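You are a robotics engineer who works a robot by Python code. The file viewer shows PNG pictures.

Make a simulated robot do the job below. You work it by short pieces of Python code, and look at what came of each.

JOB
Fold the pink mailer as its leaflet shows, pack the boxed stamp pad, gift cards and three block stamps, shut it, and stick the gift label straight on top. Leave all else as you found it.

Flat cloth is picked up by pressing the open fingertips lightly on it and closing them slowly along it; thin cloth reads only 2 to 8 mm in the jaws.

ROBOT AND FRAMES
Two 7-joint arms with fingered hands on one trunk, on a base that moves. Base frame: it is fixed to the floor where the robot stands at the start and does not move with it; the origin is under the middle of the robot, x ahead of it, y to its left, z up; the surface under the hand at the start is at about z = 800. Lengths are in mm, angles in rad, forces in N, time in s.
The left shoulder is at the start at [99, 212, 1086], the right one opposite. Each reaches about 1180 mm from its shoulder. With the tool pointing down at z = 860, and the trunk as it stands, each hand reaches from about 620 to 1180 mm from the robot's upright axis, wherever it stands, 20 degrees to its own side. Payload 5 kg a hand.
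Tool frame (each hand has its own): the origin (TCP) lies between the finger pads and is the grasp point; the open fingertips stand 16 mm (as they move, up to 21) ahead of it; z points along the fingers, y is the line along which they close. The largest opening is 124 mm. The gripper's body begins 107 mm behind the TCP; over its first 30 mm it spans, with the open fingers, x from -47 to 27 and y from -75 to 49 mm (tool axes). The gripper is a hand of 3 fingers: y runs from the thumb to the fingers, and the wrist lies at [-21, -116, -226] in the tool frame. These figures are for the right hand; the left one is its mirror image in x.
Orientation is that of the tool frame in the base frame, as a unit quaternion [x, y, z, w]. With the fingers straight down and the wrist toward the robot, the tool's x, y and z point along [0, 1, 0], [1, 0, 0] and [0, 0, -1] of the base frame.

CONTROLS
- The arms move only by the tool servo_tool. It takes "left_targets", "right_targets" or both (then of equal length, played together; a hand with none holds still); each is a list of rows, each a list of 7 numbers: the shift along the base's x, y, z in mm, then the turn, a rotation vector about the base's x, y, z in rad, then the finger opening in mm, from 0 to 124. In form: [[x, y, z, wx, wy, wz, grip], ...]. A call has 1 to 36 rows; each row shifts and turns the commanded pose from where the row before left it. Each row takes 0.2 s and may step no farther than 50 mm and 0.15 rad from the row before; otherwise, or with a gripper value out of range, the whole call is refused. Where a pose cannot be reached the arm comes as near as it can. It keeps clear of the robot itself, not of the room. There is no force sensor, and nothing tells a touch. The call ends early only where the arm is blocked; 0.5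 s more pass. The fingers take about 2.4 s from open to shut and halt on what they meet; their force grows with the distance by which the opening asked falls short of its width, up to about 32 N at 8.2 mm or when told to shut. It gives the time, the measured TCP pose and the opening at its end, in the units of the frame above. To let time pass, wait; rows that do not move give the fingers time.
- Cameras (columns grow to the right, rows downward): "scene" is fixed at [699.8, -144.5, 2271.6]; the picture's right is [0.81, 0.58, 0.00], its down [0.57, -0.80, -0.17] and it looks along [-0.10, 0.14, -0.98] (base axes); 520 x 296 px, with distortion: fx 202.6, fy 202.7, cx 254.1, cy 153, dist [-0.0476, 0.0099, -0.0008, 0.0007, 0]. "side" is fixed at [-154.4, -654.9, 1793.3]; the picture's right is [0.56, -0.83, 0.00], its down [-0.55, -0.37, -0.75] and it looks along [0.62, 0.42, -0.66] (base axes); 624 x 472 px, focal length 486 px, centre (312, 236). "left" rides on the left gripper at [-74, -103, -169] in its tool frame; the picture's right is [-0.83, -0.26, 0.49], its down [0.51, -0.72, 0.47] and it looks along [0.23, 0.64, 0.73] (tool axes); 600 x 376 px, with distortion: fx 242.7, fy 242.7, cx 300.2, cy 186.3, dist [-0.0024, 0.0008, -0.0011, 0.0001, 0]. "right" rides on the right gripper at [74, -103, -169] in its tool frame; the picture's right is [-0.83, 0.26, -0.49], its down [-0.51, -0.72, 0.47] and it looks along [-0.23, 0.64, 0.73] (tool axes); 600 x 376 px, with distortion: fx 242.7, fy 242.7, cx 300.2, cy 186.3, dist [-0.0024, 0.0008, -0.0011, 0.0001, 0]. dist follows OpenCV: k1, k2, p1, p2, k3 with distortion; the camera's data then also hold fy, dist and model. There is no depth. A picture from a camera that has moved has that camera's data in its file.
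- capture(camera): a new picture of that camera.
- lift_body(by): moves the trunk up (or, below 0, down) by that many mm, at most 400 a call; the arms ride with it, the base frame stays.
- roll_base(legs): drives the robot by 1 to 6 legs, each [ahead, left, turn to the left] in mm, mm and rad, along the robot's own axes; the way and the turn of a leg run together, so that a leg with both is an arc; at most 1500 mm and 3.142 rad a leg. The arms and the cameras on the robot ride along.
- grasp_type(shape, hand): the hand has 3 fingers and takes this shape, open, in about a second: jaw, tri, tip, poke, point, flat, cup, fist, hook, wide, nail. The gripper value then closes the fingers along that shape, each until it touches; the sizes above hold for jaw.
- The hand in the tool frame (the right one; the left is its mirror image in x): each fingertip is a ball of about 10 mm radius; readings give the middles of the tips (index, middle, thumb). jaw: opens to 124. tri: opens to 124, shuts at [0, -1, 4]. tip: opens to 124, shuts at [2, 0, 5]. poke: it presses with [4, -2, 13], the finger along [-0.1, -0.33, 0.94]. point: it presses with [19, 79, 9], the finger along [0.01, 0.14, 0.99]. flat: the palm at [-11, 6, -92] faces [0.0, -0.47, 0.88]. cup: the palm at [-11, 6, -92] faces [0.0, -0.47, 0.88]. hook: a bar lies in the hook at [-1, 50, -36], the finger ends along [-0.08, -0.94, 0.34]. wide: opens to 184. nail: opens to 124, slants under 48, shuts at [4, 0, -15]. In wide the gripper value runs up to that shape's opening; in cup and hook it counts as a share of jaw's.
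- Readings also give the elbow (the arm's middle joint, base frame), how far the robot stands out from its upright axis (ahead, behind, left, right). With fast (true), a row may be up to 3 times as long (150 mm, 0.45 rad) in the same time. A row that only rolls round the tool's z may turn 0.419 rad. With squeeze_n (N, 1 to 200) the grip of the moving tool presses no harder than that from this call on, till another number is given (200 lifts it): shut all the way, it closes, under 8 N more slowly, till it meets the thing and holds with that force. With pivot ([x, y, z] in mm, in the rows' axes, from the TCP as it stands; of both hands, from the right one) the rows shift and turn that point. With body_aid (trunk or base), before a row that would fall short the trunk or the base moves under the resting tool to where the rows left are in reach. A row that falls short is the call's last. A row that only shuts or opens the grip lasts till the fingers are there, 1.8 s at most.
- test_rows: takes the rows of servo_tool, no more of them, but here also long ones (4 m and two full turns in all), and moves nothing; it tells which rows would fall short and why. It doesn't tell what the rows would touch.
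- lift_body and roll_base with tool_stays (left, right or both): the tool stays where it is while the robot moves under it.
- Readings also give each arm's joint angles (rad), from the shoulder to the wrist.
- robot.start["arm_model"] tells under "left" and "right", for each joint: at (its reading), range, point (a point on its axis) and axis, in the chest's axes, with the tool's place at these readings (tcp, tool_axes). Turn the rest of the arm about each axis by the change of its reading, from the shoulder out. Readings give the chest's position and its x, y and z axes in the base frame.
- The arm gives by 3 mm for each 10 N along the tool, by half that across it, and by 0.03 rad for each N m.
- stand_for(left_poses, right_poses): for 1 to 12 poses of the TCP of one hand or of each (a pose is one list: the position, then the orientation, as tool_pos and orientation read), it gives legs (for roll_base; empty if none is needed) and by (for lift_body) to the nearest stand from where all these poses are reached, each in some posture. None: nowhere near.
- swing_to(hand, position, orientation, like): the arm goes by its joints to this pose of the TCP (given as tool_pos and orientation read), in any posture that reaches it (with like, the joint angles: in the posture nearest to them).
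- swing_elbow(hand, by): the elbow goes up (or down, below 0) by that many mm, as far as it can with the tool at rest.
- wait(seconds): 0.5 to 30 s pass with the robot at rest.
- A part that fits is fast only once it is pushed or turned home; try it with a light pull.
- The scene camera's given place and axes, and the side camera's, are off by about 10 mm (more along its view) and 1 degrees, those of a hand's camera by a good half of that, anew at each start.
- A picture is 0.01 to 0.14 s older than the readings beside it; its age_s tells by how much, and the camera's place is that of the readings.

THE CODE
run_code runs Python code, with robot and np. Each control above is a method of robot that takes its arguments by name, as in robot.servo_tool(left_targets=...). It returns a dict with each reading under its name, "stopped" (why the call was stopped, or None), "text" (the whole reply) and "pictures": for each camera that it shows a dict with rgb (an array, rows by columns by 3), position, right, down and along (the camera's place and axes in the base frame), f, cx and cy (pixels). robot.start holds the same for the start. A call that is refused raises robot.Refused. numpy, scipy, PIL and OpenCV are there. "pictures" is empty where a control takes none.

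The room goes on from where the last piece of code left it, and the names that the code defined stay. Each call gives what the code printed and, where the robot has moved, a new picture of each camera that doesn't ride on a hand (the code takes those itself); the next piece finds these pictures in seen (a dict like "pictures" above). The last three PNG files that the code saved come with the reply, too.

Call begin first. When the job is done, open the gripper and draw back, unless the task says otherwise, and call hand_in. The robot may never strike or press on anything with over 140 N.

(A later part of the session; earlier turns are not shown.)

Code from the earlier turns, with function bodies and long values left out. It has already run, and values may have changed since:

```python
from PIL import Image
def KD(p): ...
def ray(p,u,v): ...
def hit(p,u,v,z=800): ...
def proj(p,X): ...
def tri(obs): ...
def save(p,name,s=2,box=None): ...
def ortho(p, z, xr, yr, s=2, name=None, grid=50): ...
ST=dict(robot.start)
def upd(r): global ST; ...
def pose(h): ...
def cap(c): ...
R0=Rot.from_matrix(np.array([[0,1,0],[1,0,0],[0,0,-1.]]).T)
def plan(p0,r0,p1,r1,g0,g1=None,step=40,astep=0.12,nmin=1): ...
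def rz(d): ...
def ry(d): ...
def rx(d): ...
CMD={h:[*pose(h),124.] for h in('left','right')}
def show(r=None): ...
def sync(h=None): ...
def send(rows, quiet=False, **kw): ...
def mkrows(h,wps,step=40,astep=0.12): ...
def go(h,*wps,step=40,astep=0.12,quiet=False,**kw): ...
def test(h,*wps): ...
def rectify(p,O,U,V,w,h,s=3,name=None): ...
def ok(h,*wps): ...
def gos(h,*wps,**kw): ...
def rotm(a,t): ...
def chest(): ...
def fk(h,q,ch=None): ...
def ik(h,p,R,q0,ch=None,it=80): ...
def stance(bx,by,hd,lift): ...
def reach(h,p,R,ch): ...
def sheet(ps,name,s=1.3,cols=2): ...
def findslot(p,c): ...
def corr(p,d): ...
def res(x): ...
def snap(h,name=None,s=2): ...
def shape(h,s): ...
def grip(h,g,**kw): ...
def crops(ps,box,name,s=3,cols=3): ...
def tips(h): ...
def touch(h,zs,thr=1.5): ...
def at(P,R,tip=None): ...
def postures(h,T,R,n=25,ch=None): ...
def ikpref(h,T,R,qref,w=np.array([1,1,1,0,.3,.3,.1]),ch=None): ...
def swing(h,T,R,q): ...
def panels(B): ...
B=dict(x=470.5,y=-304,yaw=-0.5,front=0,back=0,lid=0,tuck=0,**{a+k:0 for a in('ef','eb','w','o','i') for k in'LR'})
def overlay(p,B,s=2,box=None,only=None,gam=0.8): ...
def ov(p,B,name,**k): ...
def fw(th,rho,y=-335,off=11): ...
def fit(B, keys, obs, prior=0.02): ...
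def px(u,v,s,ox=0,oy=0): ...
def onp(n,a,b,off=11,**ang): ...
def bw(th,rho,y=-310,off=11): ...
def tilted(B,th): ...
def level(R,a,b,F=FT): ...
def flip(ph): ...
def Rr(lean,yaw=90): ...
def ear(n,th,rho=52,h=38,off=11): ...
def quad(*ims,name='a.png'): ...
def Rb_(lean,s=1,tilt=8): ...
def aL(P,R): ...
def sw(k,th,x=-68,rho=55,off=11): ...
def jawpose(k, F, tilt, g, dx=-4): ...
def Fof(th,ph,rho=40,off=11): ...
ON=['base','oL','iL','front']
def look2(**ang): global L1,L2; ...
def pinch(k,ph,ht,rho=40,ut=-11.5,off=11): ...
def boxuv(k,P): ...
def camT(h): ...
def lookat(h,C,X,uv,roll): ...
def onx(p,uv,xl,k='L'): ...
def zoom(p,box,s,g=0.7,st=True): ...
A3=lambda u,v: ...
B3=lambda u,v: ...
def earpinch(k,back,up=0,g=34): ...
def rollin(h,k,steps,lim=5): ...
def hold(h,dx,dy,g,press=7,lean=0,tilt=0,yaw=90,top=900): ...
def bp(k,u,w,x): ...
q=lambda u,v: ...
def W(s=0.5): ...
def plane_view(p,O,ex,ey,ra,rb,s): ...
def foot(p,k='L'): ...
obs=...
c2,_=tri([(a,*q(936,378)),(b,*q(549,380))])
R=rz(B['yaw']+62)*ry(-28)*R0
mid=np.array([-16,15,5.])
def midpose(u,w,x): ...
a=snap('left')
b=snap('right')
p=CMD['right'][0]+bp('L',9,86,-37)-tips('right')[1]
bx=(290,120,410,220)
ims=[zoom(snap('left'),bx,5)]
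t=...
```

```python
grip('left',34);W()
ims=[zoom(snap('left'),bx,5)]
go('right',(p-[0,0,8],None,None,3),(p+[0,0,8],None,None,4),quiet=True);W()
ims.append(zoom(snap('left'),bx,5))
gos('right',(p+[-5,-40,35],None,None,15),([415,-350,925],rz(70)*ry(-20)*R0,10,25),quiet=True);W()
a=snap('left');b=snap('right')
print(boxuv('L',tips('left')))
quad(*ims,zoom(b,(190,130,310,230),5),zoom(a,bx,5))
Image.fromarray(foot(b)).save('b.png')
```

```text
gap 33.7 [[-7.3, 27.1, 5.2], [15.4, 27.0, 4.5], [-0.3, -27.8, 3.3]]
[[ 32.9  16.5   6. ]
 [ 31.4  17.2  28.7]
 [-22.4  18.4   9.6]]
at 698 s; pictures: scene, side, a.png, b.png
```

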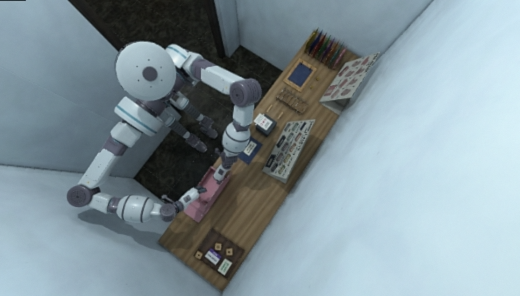

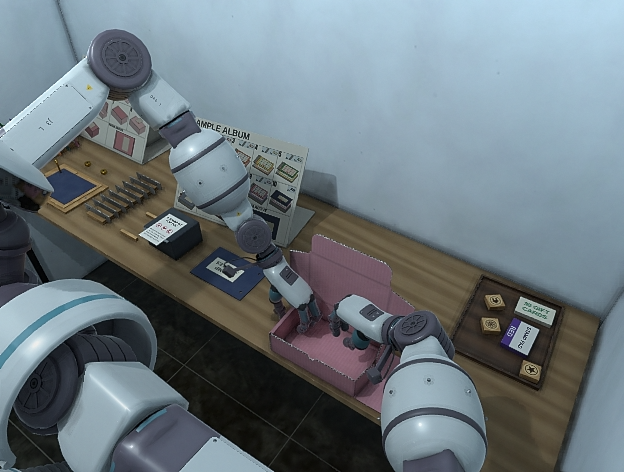

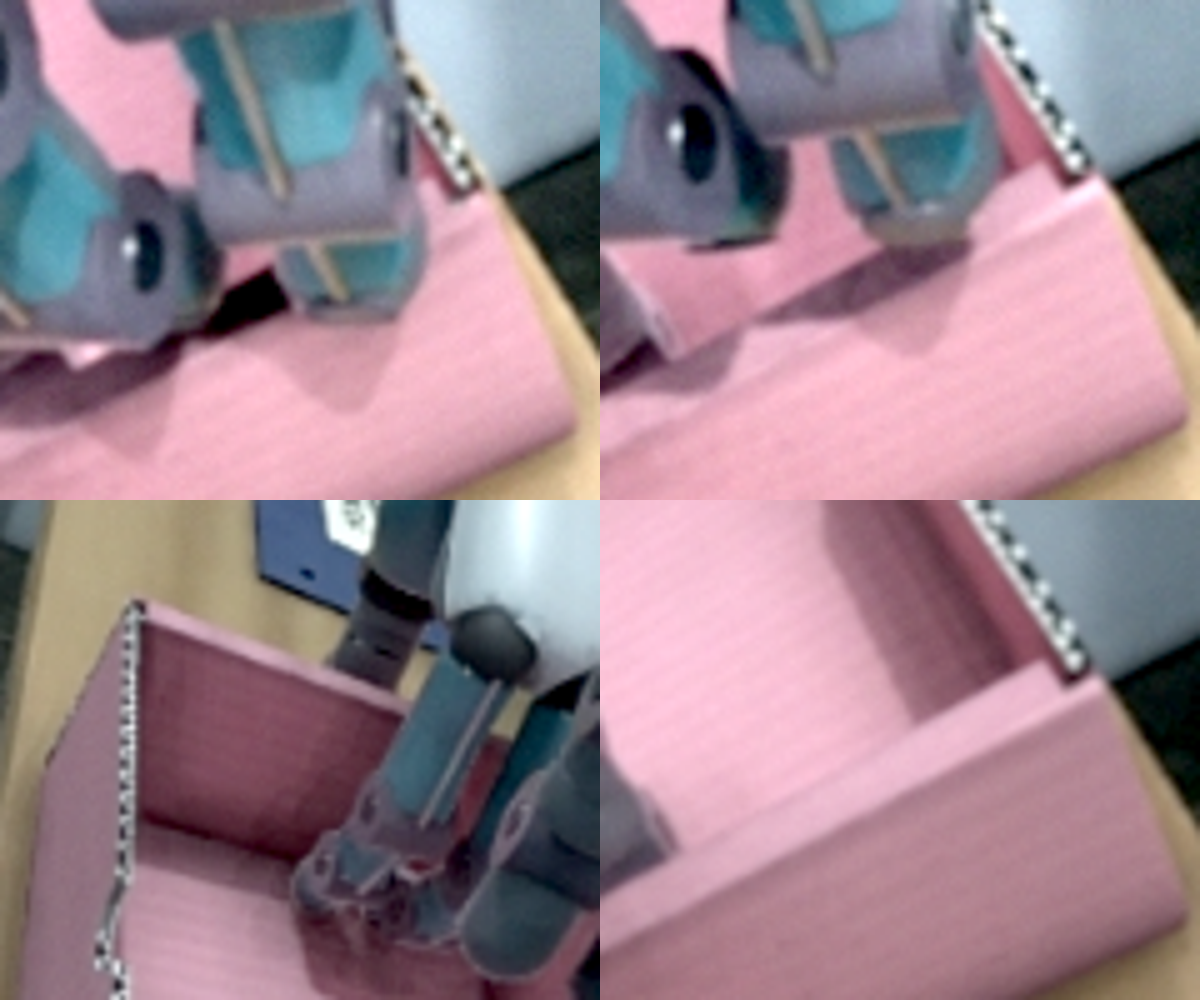

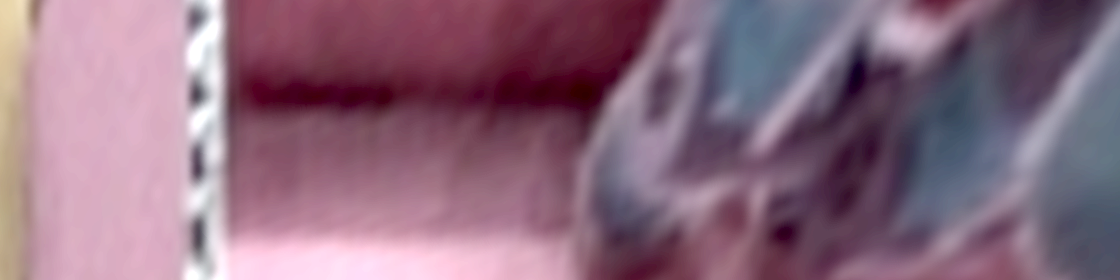

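```python
grip('left',56);W()
r0=zoom(snap('right'),(190,130,310,230),5)
gos('right',([400,-440,965],rz(60)*ry(-5)*R0,40,25),quiet=True)
grip('left',0,squeeze_n=20);W()
def carry(h,dx,dy,dyaw,dz=0,step=10):
    c=np.array([B['x'],B['y'],0]);p,R,g_=CMD[h]
    p1=c+[dx,dy,dz]+rz(dyaw).apply(p-c)
    gos(h,(p1,rz(dyaw)*R,None,step),astep=0.02,quiet=True)
    B['x']+=dx;B['y']+=dy;B['yaw']+=dyaw
carry('left',-14,84,-6,dz=1.5);W()
gos('right',([440,-360,945],rz(60)*ry(-5)*R0,40,25),quiet=True);W()
a=snap('left');b=snap('right')
Image.fromarray(overlay(b,B,s=2.5)).save('b.png')
Image.fromarray(overlay(a,B,s=2.5)).save('a.png')
Image.fromarray(r0).save('c.png')
```

```text
gap 55.9 [[-7.7, 38.4, 5.1], [16.7, 38.1, 4.9], [-0.1, -39.3, 2.7]]
gap 4.5 [[-6.3, 7.1, 4.2], [16.5, 10.1, 3.8], [-0.5, -16.0, 2.6]]
at 709 s; pictures: scene, side, b.png, a.png, c.png
```

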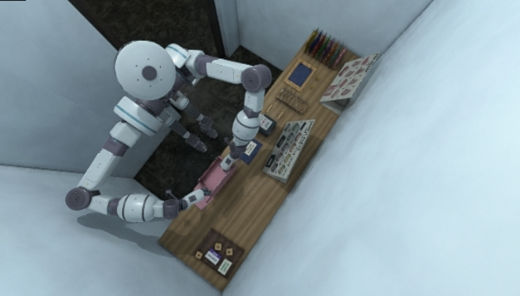

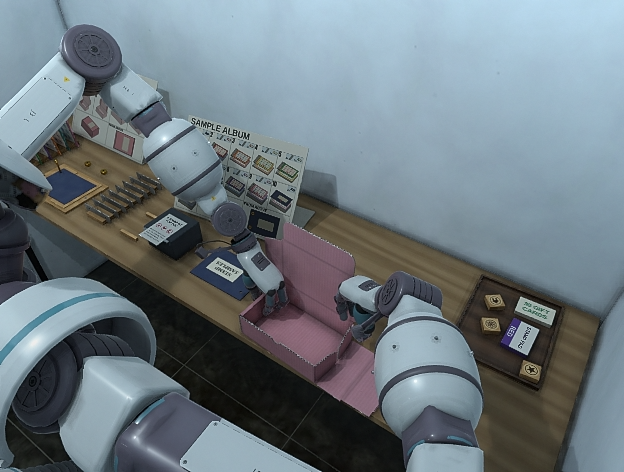

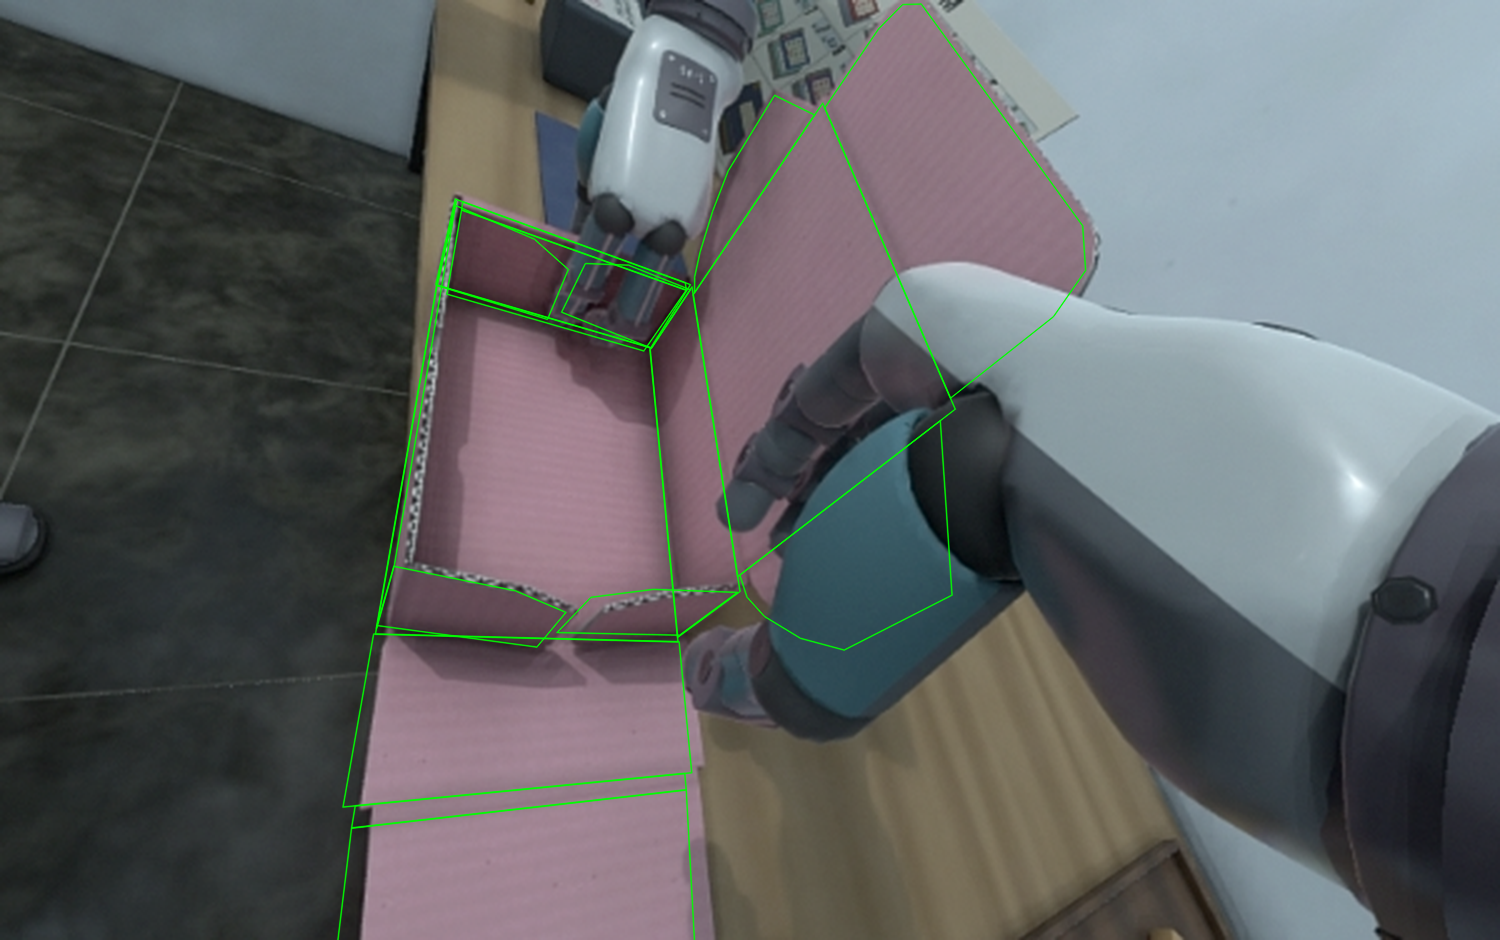

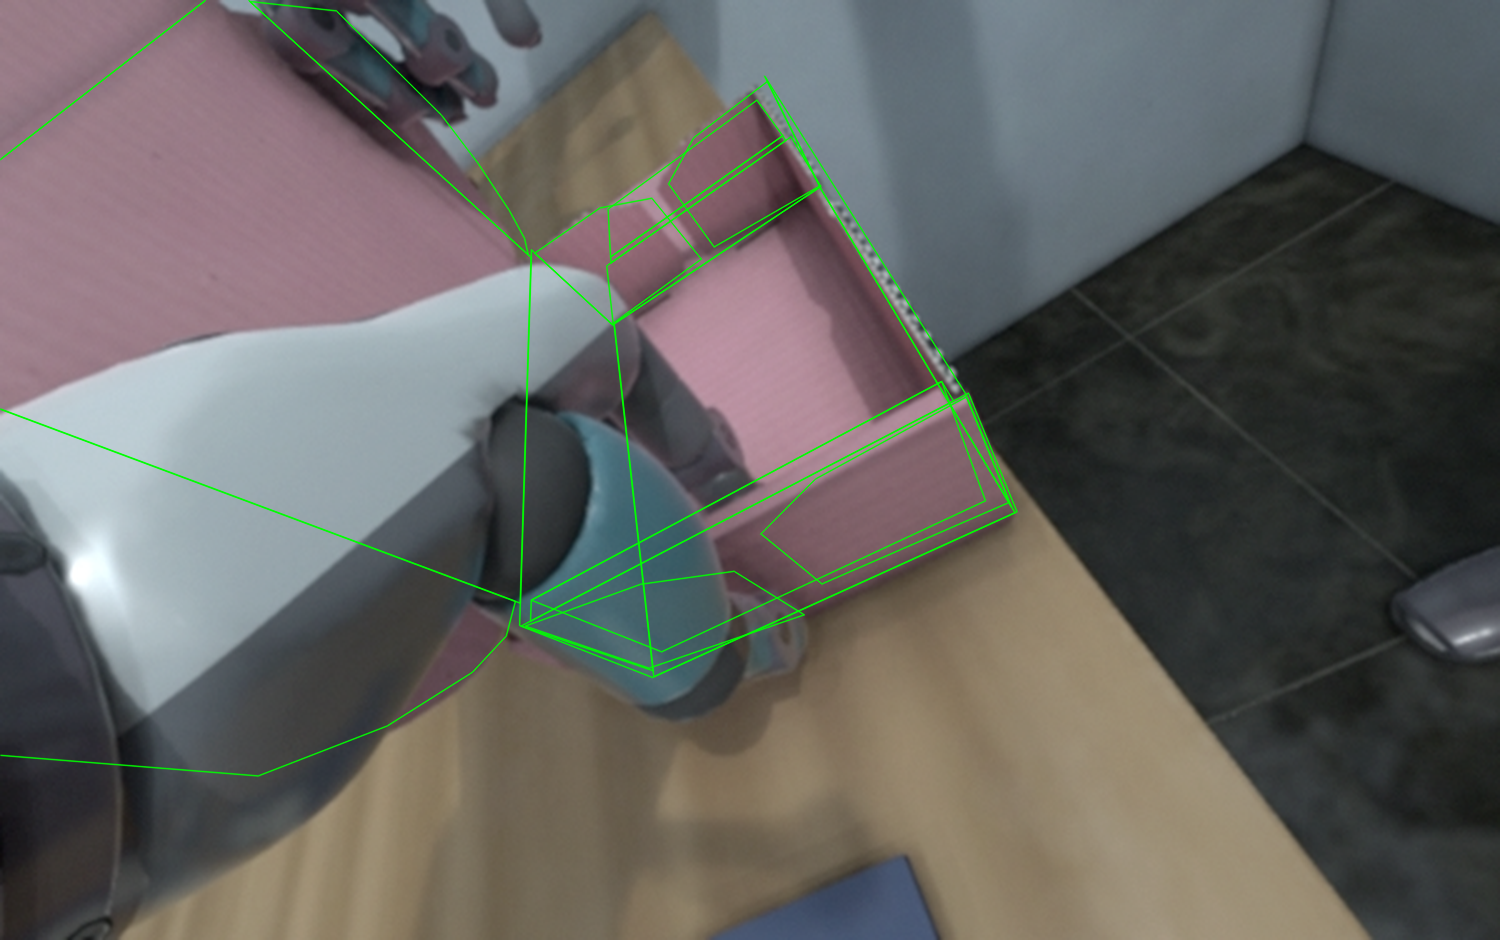

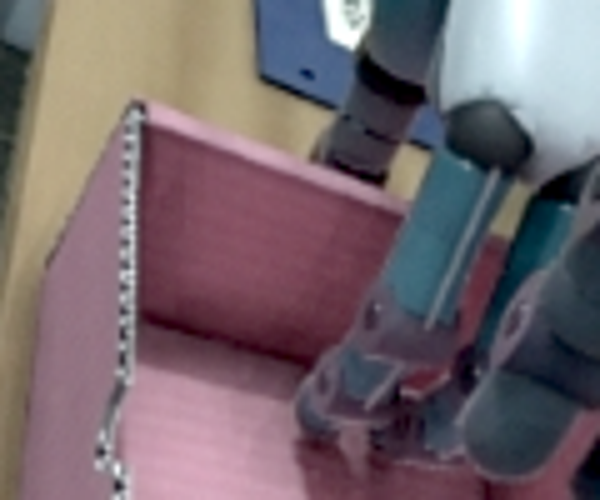

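```python
def pinchfit(obs,keys=('x','y','yaw','front','back')): return fit(B,list(keys),obs)
B['oL']=90
obs=[(b,'base',(-74.3,-115.5),q(387,633)),(b,'front',(-67.5,-113),q(409,564)),(b,'front',(-67.5,113),q(456,200)),(b,'oR',(-75,-68),q(361,809)),(b,'oR',(75,-68),q(704,766)),
     (b,'back',(67.3,-113),q(742,588)),(b,'ebR',(49,-70),q(606,610)),(b,'efR',(-49,-70),q(575,608)),(b,'wL',(117,58),q(777,95)),
     (a,'oL',(-75,0),q(1012,514)),(a,'oL',(-75,68),q(965,396)),(a,'front',(-67.5,-113),q(757,88))]
fit(B,['x','y','yaw','front','back','ebR','efR'],obs)
carry('left',-9,0,-1.0,dz=0);W()
p=CMD['left'][0];go('left',(p-[0,0,2],None,None,2),quiet=True)
grip('left',46,squeeze_n=200)
go('left',(CMD['left'][0]+[0,0,85],None,46,15),quiet=True)
hold('left',-8,35,40,press=7,yaw=72)
print(boxuv('R',tips('left')))
a=snap('left');b=snap('right')
Image.fromarray(overlay(b,B,s=2.5)).save('b.png')
Image.fromarray(overlay(a,B,s=2.5)).save('a.png')
```

```text
{'x': 423.6, 'y': -214.8, 'yaw': -4.2, 'front': 89.9, 'back': 87.7, 'ebR': 82.6, 'efR': 84.0} res [ 0.3  0.6 -0.1  0.7  0.7  0.7 -0.  -1.5 -1.1  0.2  2.4 -0.2 -0.8  0.1  0.7  0.1 -0.4 -0.2  0.4 -0.7  0.4  0.9 -0.6 -2.4]
gap 47.3 [[-9.8, 33.3, 4.9], [15.3, 32.1, 4.2], [0.3, -34.1, 3.2]]
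left [ 409.1 -177.8  818.4] cmd-err [-0.7  1.4  6.2] ang 0.005 gap 41.5 elb [398.5, 180.4, 1416.5]
right [ 437.4 -360.5  944.3] cmd-err [-2.6 -0.5 -0.7] ang 0.006 gap 39.4 elb [-0.3, -689.2, 1234.6]
[[121.4  11.   -7.7]
 [128.4  12.6  14.3]
 [181.3  12.8 -18.6]]
at 718 s; pictures: scene, side, b.png, a.png
```

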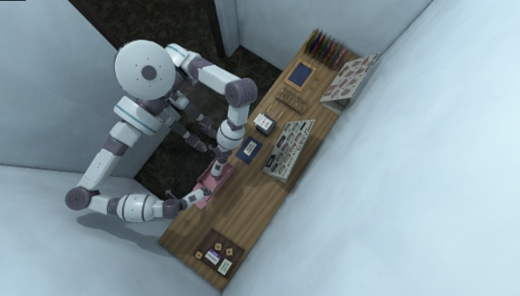

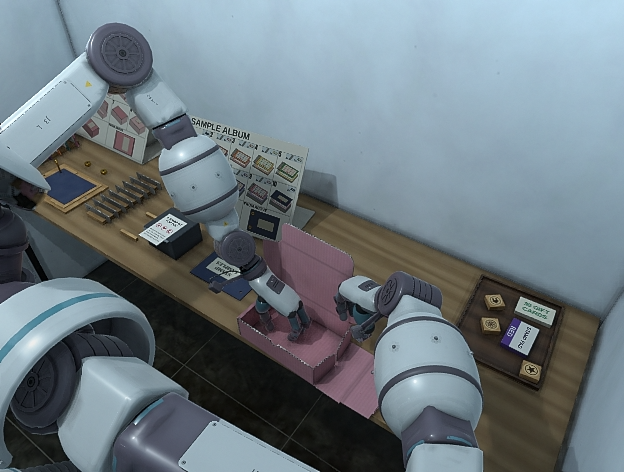

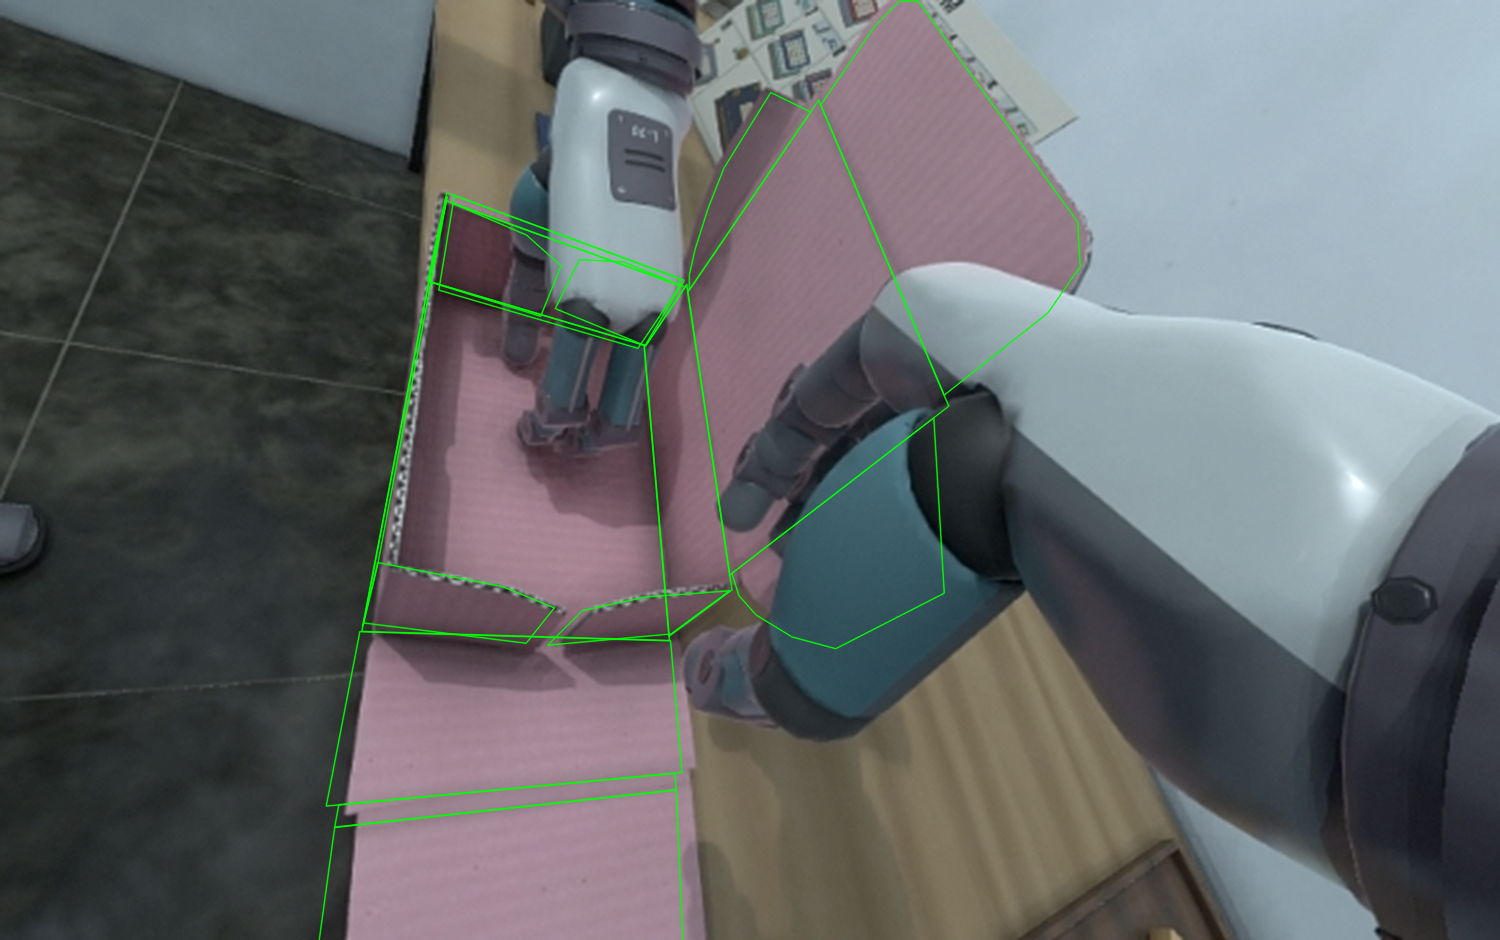

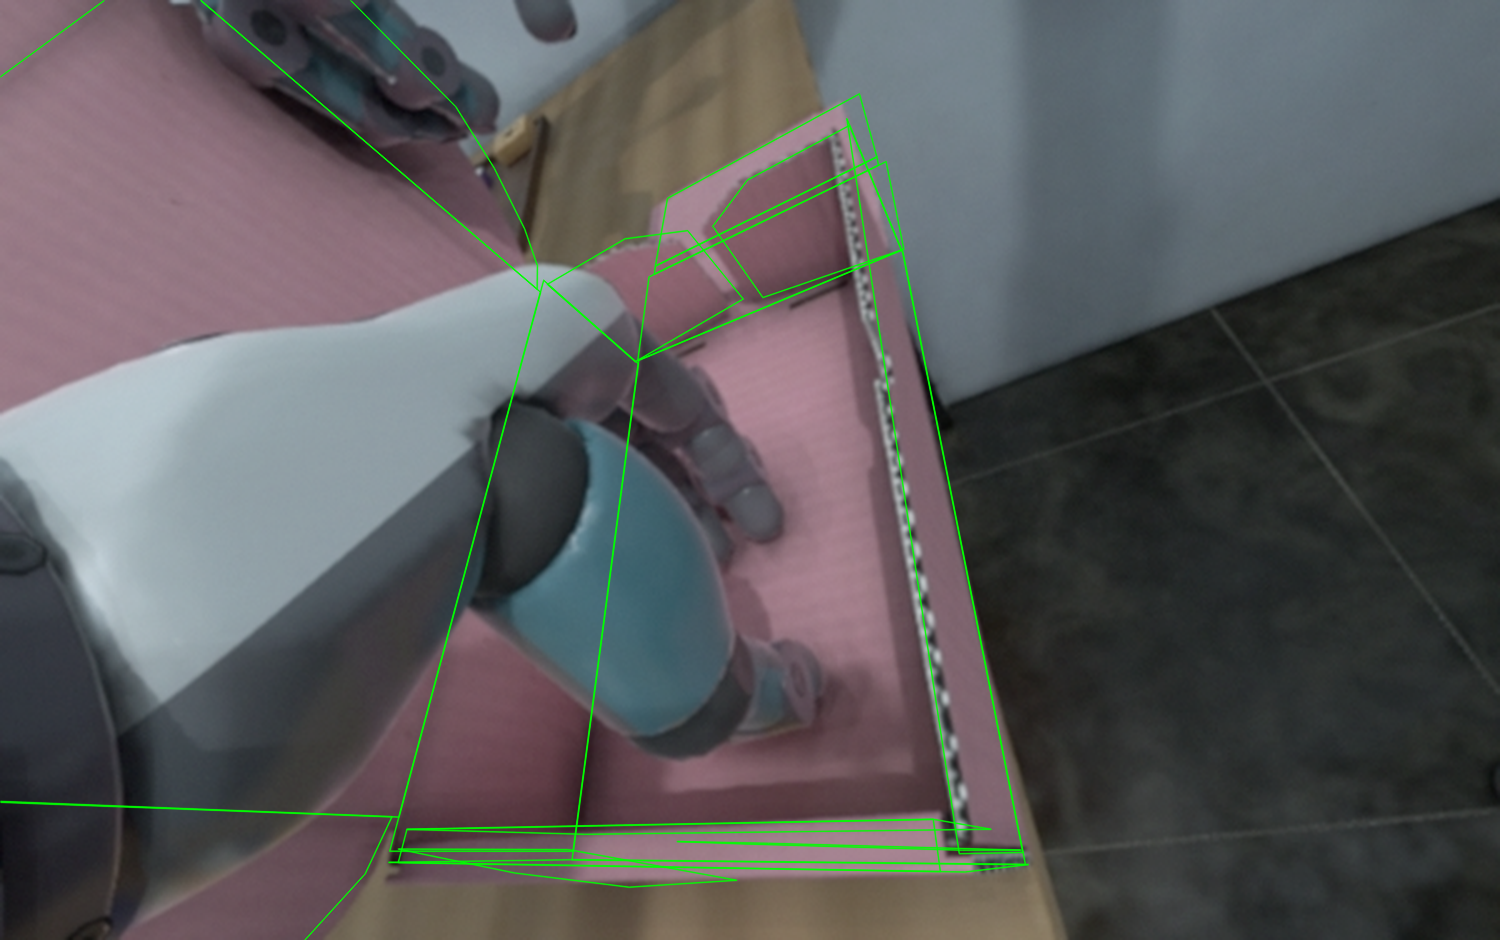

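```python
obs=[(b,'base',(-74.3,-115.5),q(372,635)),(b,'front',(-67.5,-113),q(392,568)),(b,'front',(-67.5,113),q(443,200)),(b,'oR',(-75,-68),q(344,814)),(b,'oR',(75,-68),q(694,768)),
     (b,'back',(67.3,-113),q(734,588)),(b,'wL',(117,58),q(772,94)),
     (a,'oL',(-75,0),q(1026,870)),(a,'iR',(-68,-66),q(843,103)),(a,'front',(-67.5,-113),q(835,130))]
fit(B,['x','y','yaw','front','back'],obs)
print(sw('R',0,-68,55),sw('R',0,-75,55),sw('R',0,-75,68),sw('R',93,-68,55))
print('table edge',hit(b,*q(421,230),801),hit(a,*q(1060,935),801),hit(a,*q(795,10),801))
Rl=rz(40)*ry(-45)*R0
T=np.array([19.3,77.4,0])
pts=[at([300,-385,860],Rl),at([300,-385,778],Rl),at([338,-385,778],Rl)]+[at(sw('R',th,-68,55),Rl) for th in (10,40,70,93)]
print(ok('right',*pts),[p_[0] for p_ in pts[:3]])
print(ST['right_joint angles'],ST['stands out'])
```

```text
{'x': 417.1, 'y': -214.2, 'yaw': -4.1, 'front': 90.0, 'back': 87.1} res [ 0.6 -0.9  0.2 -1.9  1.7 -1.3  0.1 -3.4 -0.9 -0.7  2.4 -0.9 -0.3 -1.1  0.1 -3.7  1.5 -1.4 -0.3 -2.5]
[ 337.2 -379.4  791. ] [ 330.2 -378.9  791. ] [ 329.3 -391.9  791. ] [ 340.5 -332.6  857.5]
table edge [345.5 -44.4 801. ] [347.8 -78.9 801. ] [ 344.4 -622.9  801. ]
True [array([ 270.5, -435. ,  805.3]), array([ 270.5, -435. ,  723.3]), array([ 308.5, -435. ,  723.3])]
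[-0.428, 1.597, 0.717, 2.105, 1.944, -0.777, -0.714] [634.0, 260.0, 288.0, 769.0]
at 718 s; pictures: scene, side
```

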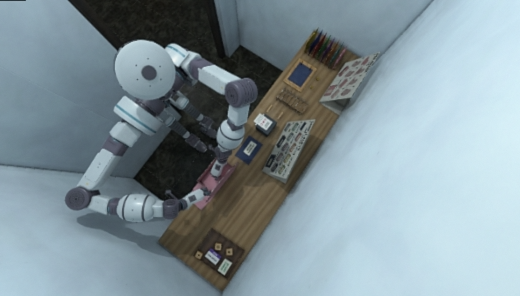

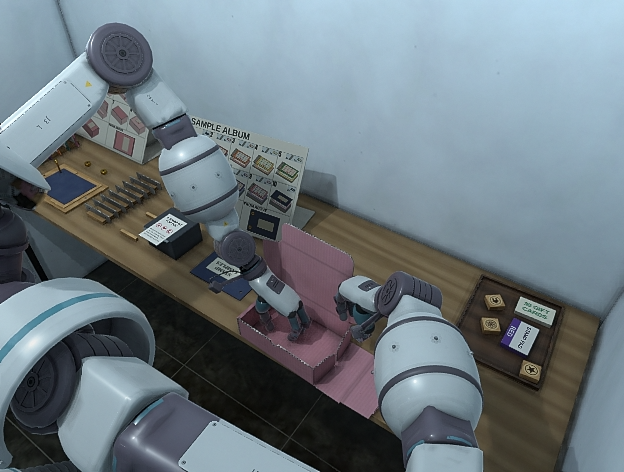

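```python
gos('right',([350,-440,950],rz(55)*ry(-15)*R0,None,30),quiet=True)
shape('right','point')
gos('right',at([305,-390,880],Rl)+(None,30),at([305,-390,779],Rl)+(None,20),quiet=True);W()
tp=np.array(ST['right_fingertips'][0]);print(tp,tips('right'),ST['stands out'],ST['right_elbow'])
gos('right',at([337,-379,780],Rl,tp)+(None,6),quiet=True);W();print(tips('right')[0]);show()
a=snap('left');b=snap('right')
quad(overlay(b,B,s=1.5),overlay(a,B,s=1.5))
```

```text
point [[18.9, 79.9, -1.4], [-14.1, -8.8, -67.6], [24.4, 39.3, -32.6]] 0.2 None
[18.5 76.8  0.2] [[ 304.1 -389.9  777.4]
 [ 241.7 -485.1  766.5]
 [ 261.4 -419.6  772.7]] [634.0, 260.0, 288.0, 667.0] [-291.5, -439.3, 894.4]
[ 335.2 -378.9  780. ]
left [ 408.7 -177.5  818.5] cmd-err [-1.1  1.7  6.3] ang 0.006 gap 42.4 elb [396.4, 180.1, 1415.5]
right [ 305.3 -428.1  725.9] cmd-err [-1.9  0.1  0.1] ang 0.002 gap 0.2 elb [-274.7, -445.6, 885.4]
at 728 s; pictures: scene, side, a.png
```

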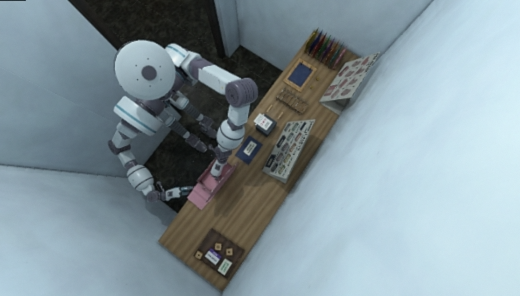

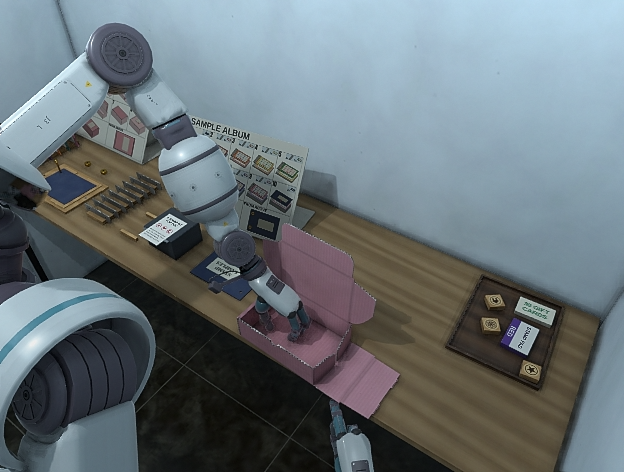

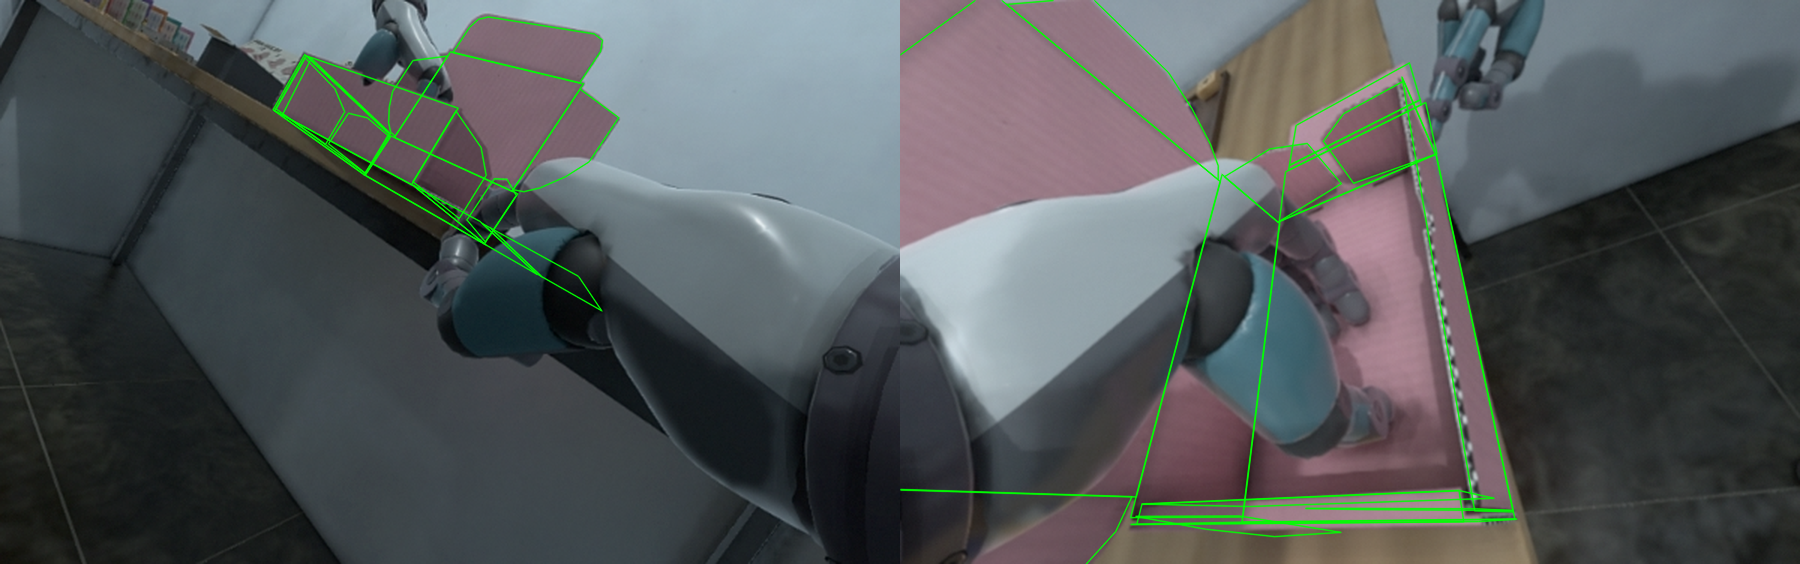

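```python
off=np.array([2,0,0])
pts=[at(sw('R',th,x,55)+off,Rl,tp)+(None,6) for th,x in ((0,-68),(10,-68),(20,-68),(30,-65),(45,-62))]
gos('right',*pts,quiet=True);W();print(tips('right')[0],sw('R',45,-62,55));show()
B['oR']=45
a=snap('left');b=snap('right')
quad(overlay(b,B,s=1.5),overlay(a,B,s=1.5))
```

```text
[ 345.5 -373.3  833.3] [ 343.8 -371.5  833.1]
left [ 410.7 -178.1  819.1] cmd-err [0.9 1.1 6.9] ang 0.005 gap 41.0 elb [396.8, 179.6, 1415.0]
right [ 315.1 -422.9  777.1] cmd-err [-0.8 -2.2 -1.8] ang 0.005 gap 119.0 elb [-278.3, -470.2, 900.4]
at 731 s; pictures: scene, side, a.png
```

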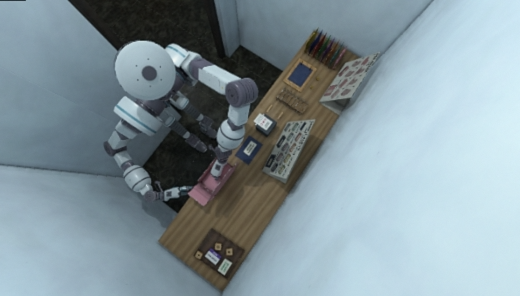

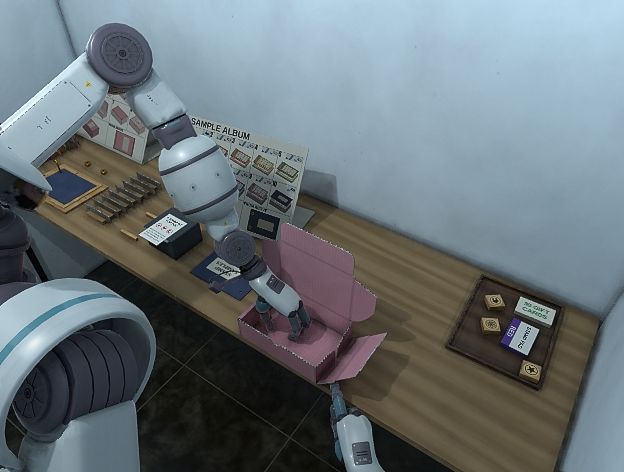

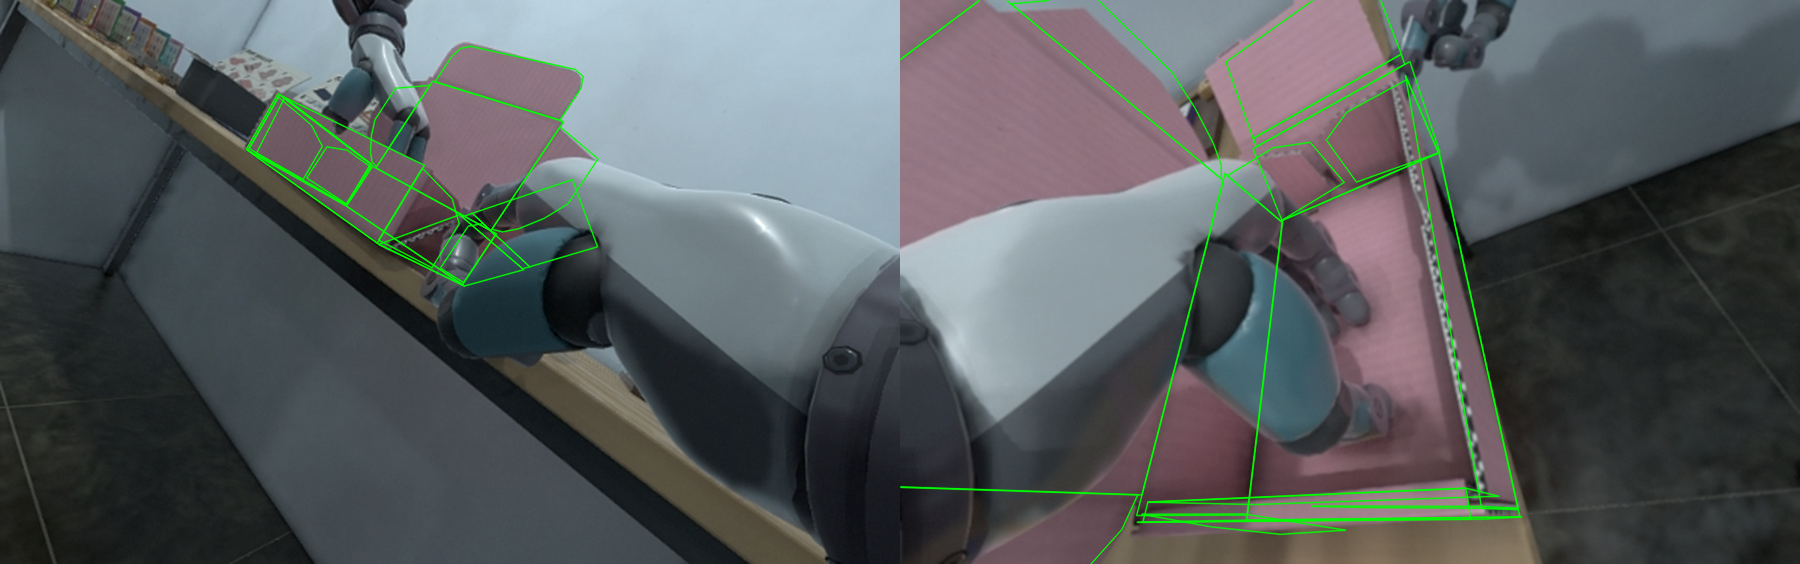

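```python
B['yaw']+=2;B['y']+=1.5;B['x']+=1
pts=[at(sw('R',th,x,55),Rl,tp)+(None,6) for th,x in ((55,-62),(70,-60),(82,-58),(95,-58))]
gos('right',*pts,quiet=True);W();print(tips('right')[0],sw('R',95,-58,55));show()
B['oR']=90
a=snap('left');b=snap('right')
quad(overlay(b,B,s=1.5),overlay(a,B,s=1.5))
```

```text
[ 355.1 -337.2  859.3] [ 355.8 -332.2  857.7]
left [ 409.2 -176.9  818.1] cmd-err [-0.6  2.3  5.9] ang 0.005 gap 42.9 elb [398.3, 178.7, 1417.6]
right [ 325.3 -384.7  804.6] cmd-err [-0.6 -3.4  1. ] ang 0.016 gap 119.0 elb [-282.0, -471.7, 905.5]
at 734 s; pictures: scene, side, a.png
```

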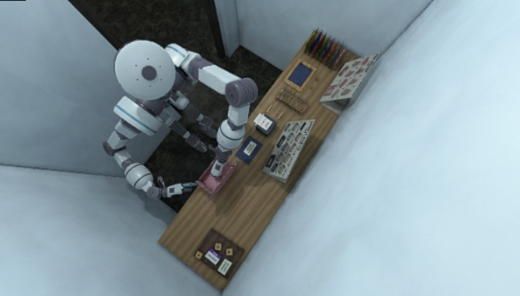

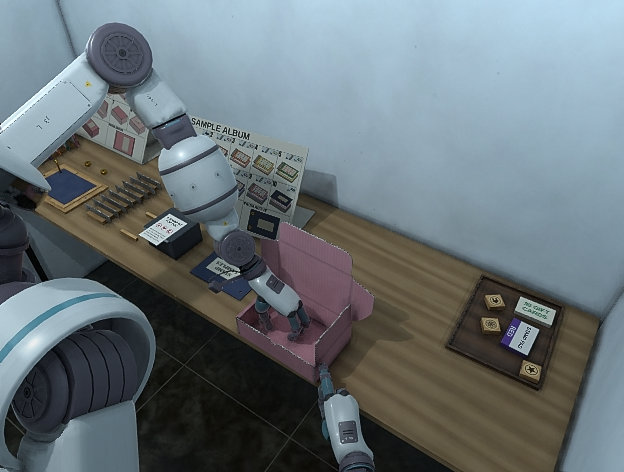

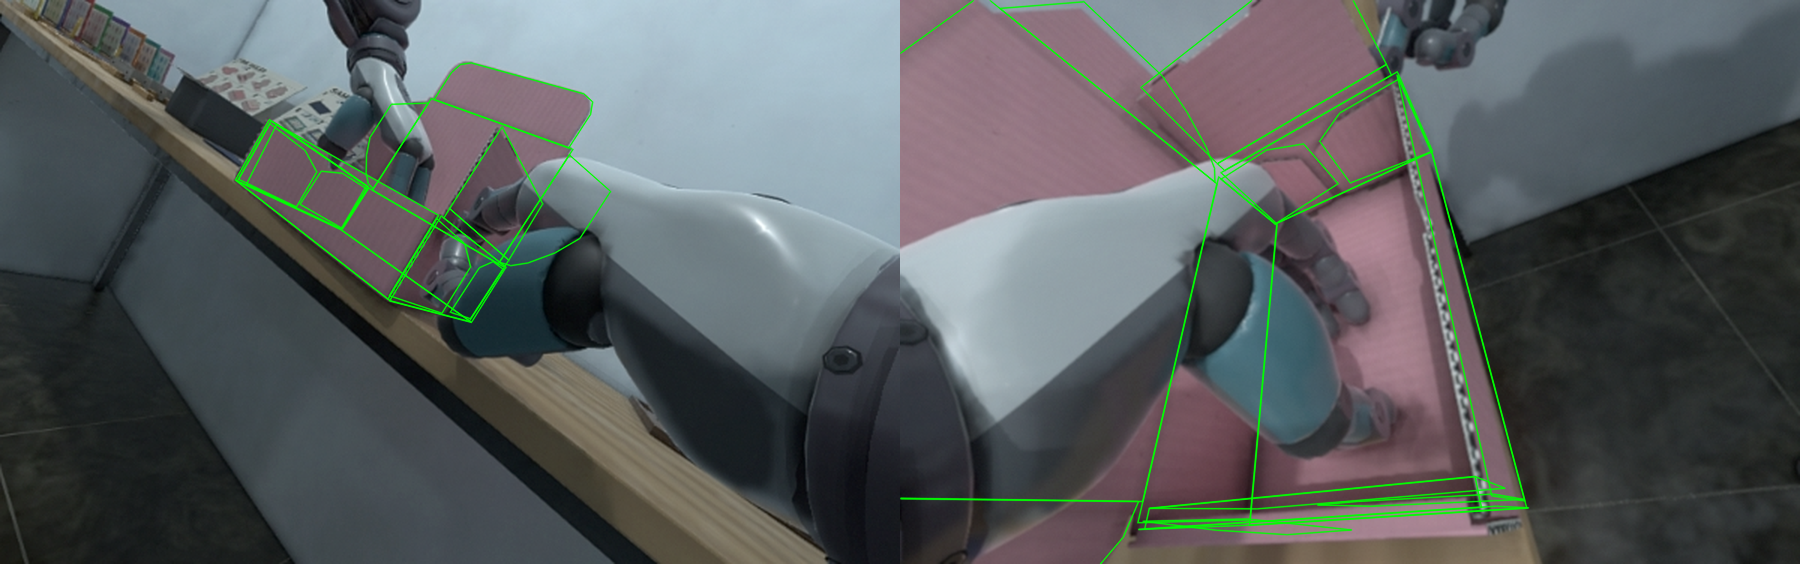

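```python
pts=[at(sw('R',th,x,55),Rl,tp)+(None,8) for th,x in ((80,-58),(60,-58),(45,-60))]
gos('right',*pts,at([310,-385,835],Rl,tp)+(None,15),at([300,-450,940],Rl,tp)+(None,30),quiet=True)
shape('right','jaw')
gos('right',([400,-470,950],rz(60)*ry(-15)*R0,50,30),quiet=True);W()
B['oR']=56
a=snap('left');b=snap('right')
Image.fromarray(overlay(b,B,s=2.5)).save('b.png')
Image.fromarray(overlay(a,B,s=2.5)).save('a.png')
def jp(k,F,T,yaw,xf=0):
    # F,T: (u,w) of leading finger ball and thumb ball
    s=1 if k=='L' else -1
    v=np.array(F,float)-T;hz=v[0]/np.sin(np.radians(yaw));tilt=np.degrees(np.arctan2(v[1],hz));g_=max(0,np.hypot(hz,v[1])-20)
    R=rz(B['yaw'])*rz(-yaw*s)*ry(-tilt)*R0
    return (bp(k,F[0],F[1],xf)-R.apply([-8*s,g_/2+10,4.5]),R,g_)
way=[(Fof(50,0,45),Fof(50,0,45)-[45,50]),(Fof(90,0,42),Fof(90,0,42)-[45,50]),(Fof(90,45,38),(-18,62)),(Fof(90,90,42),(-11,52)),(Fof(90,150,50),(-9,32)),(Fof(90,180,52),(-9,17))]
for yaw in (90,75,60):
    print(yaw,ok('right',*[jp('R',F,T_,yaw) for F,T_ in way]))
```

```text
jaw [[9.5, 72.0, 3.9], [-14.6, 61.0, 5.1], [2.5, -67.7, 3.4]] 111.1 None
90 True
75 True
60 True
at 741 s; pictures: scene, side, b.png, a.png
```

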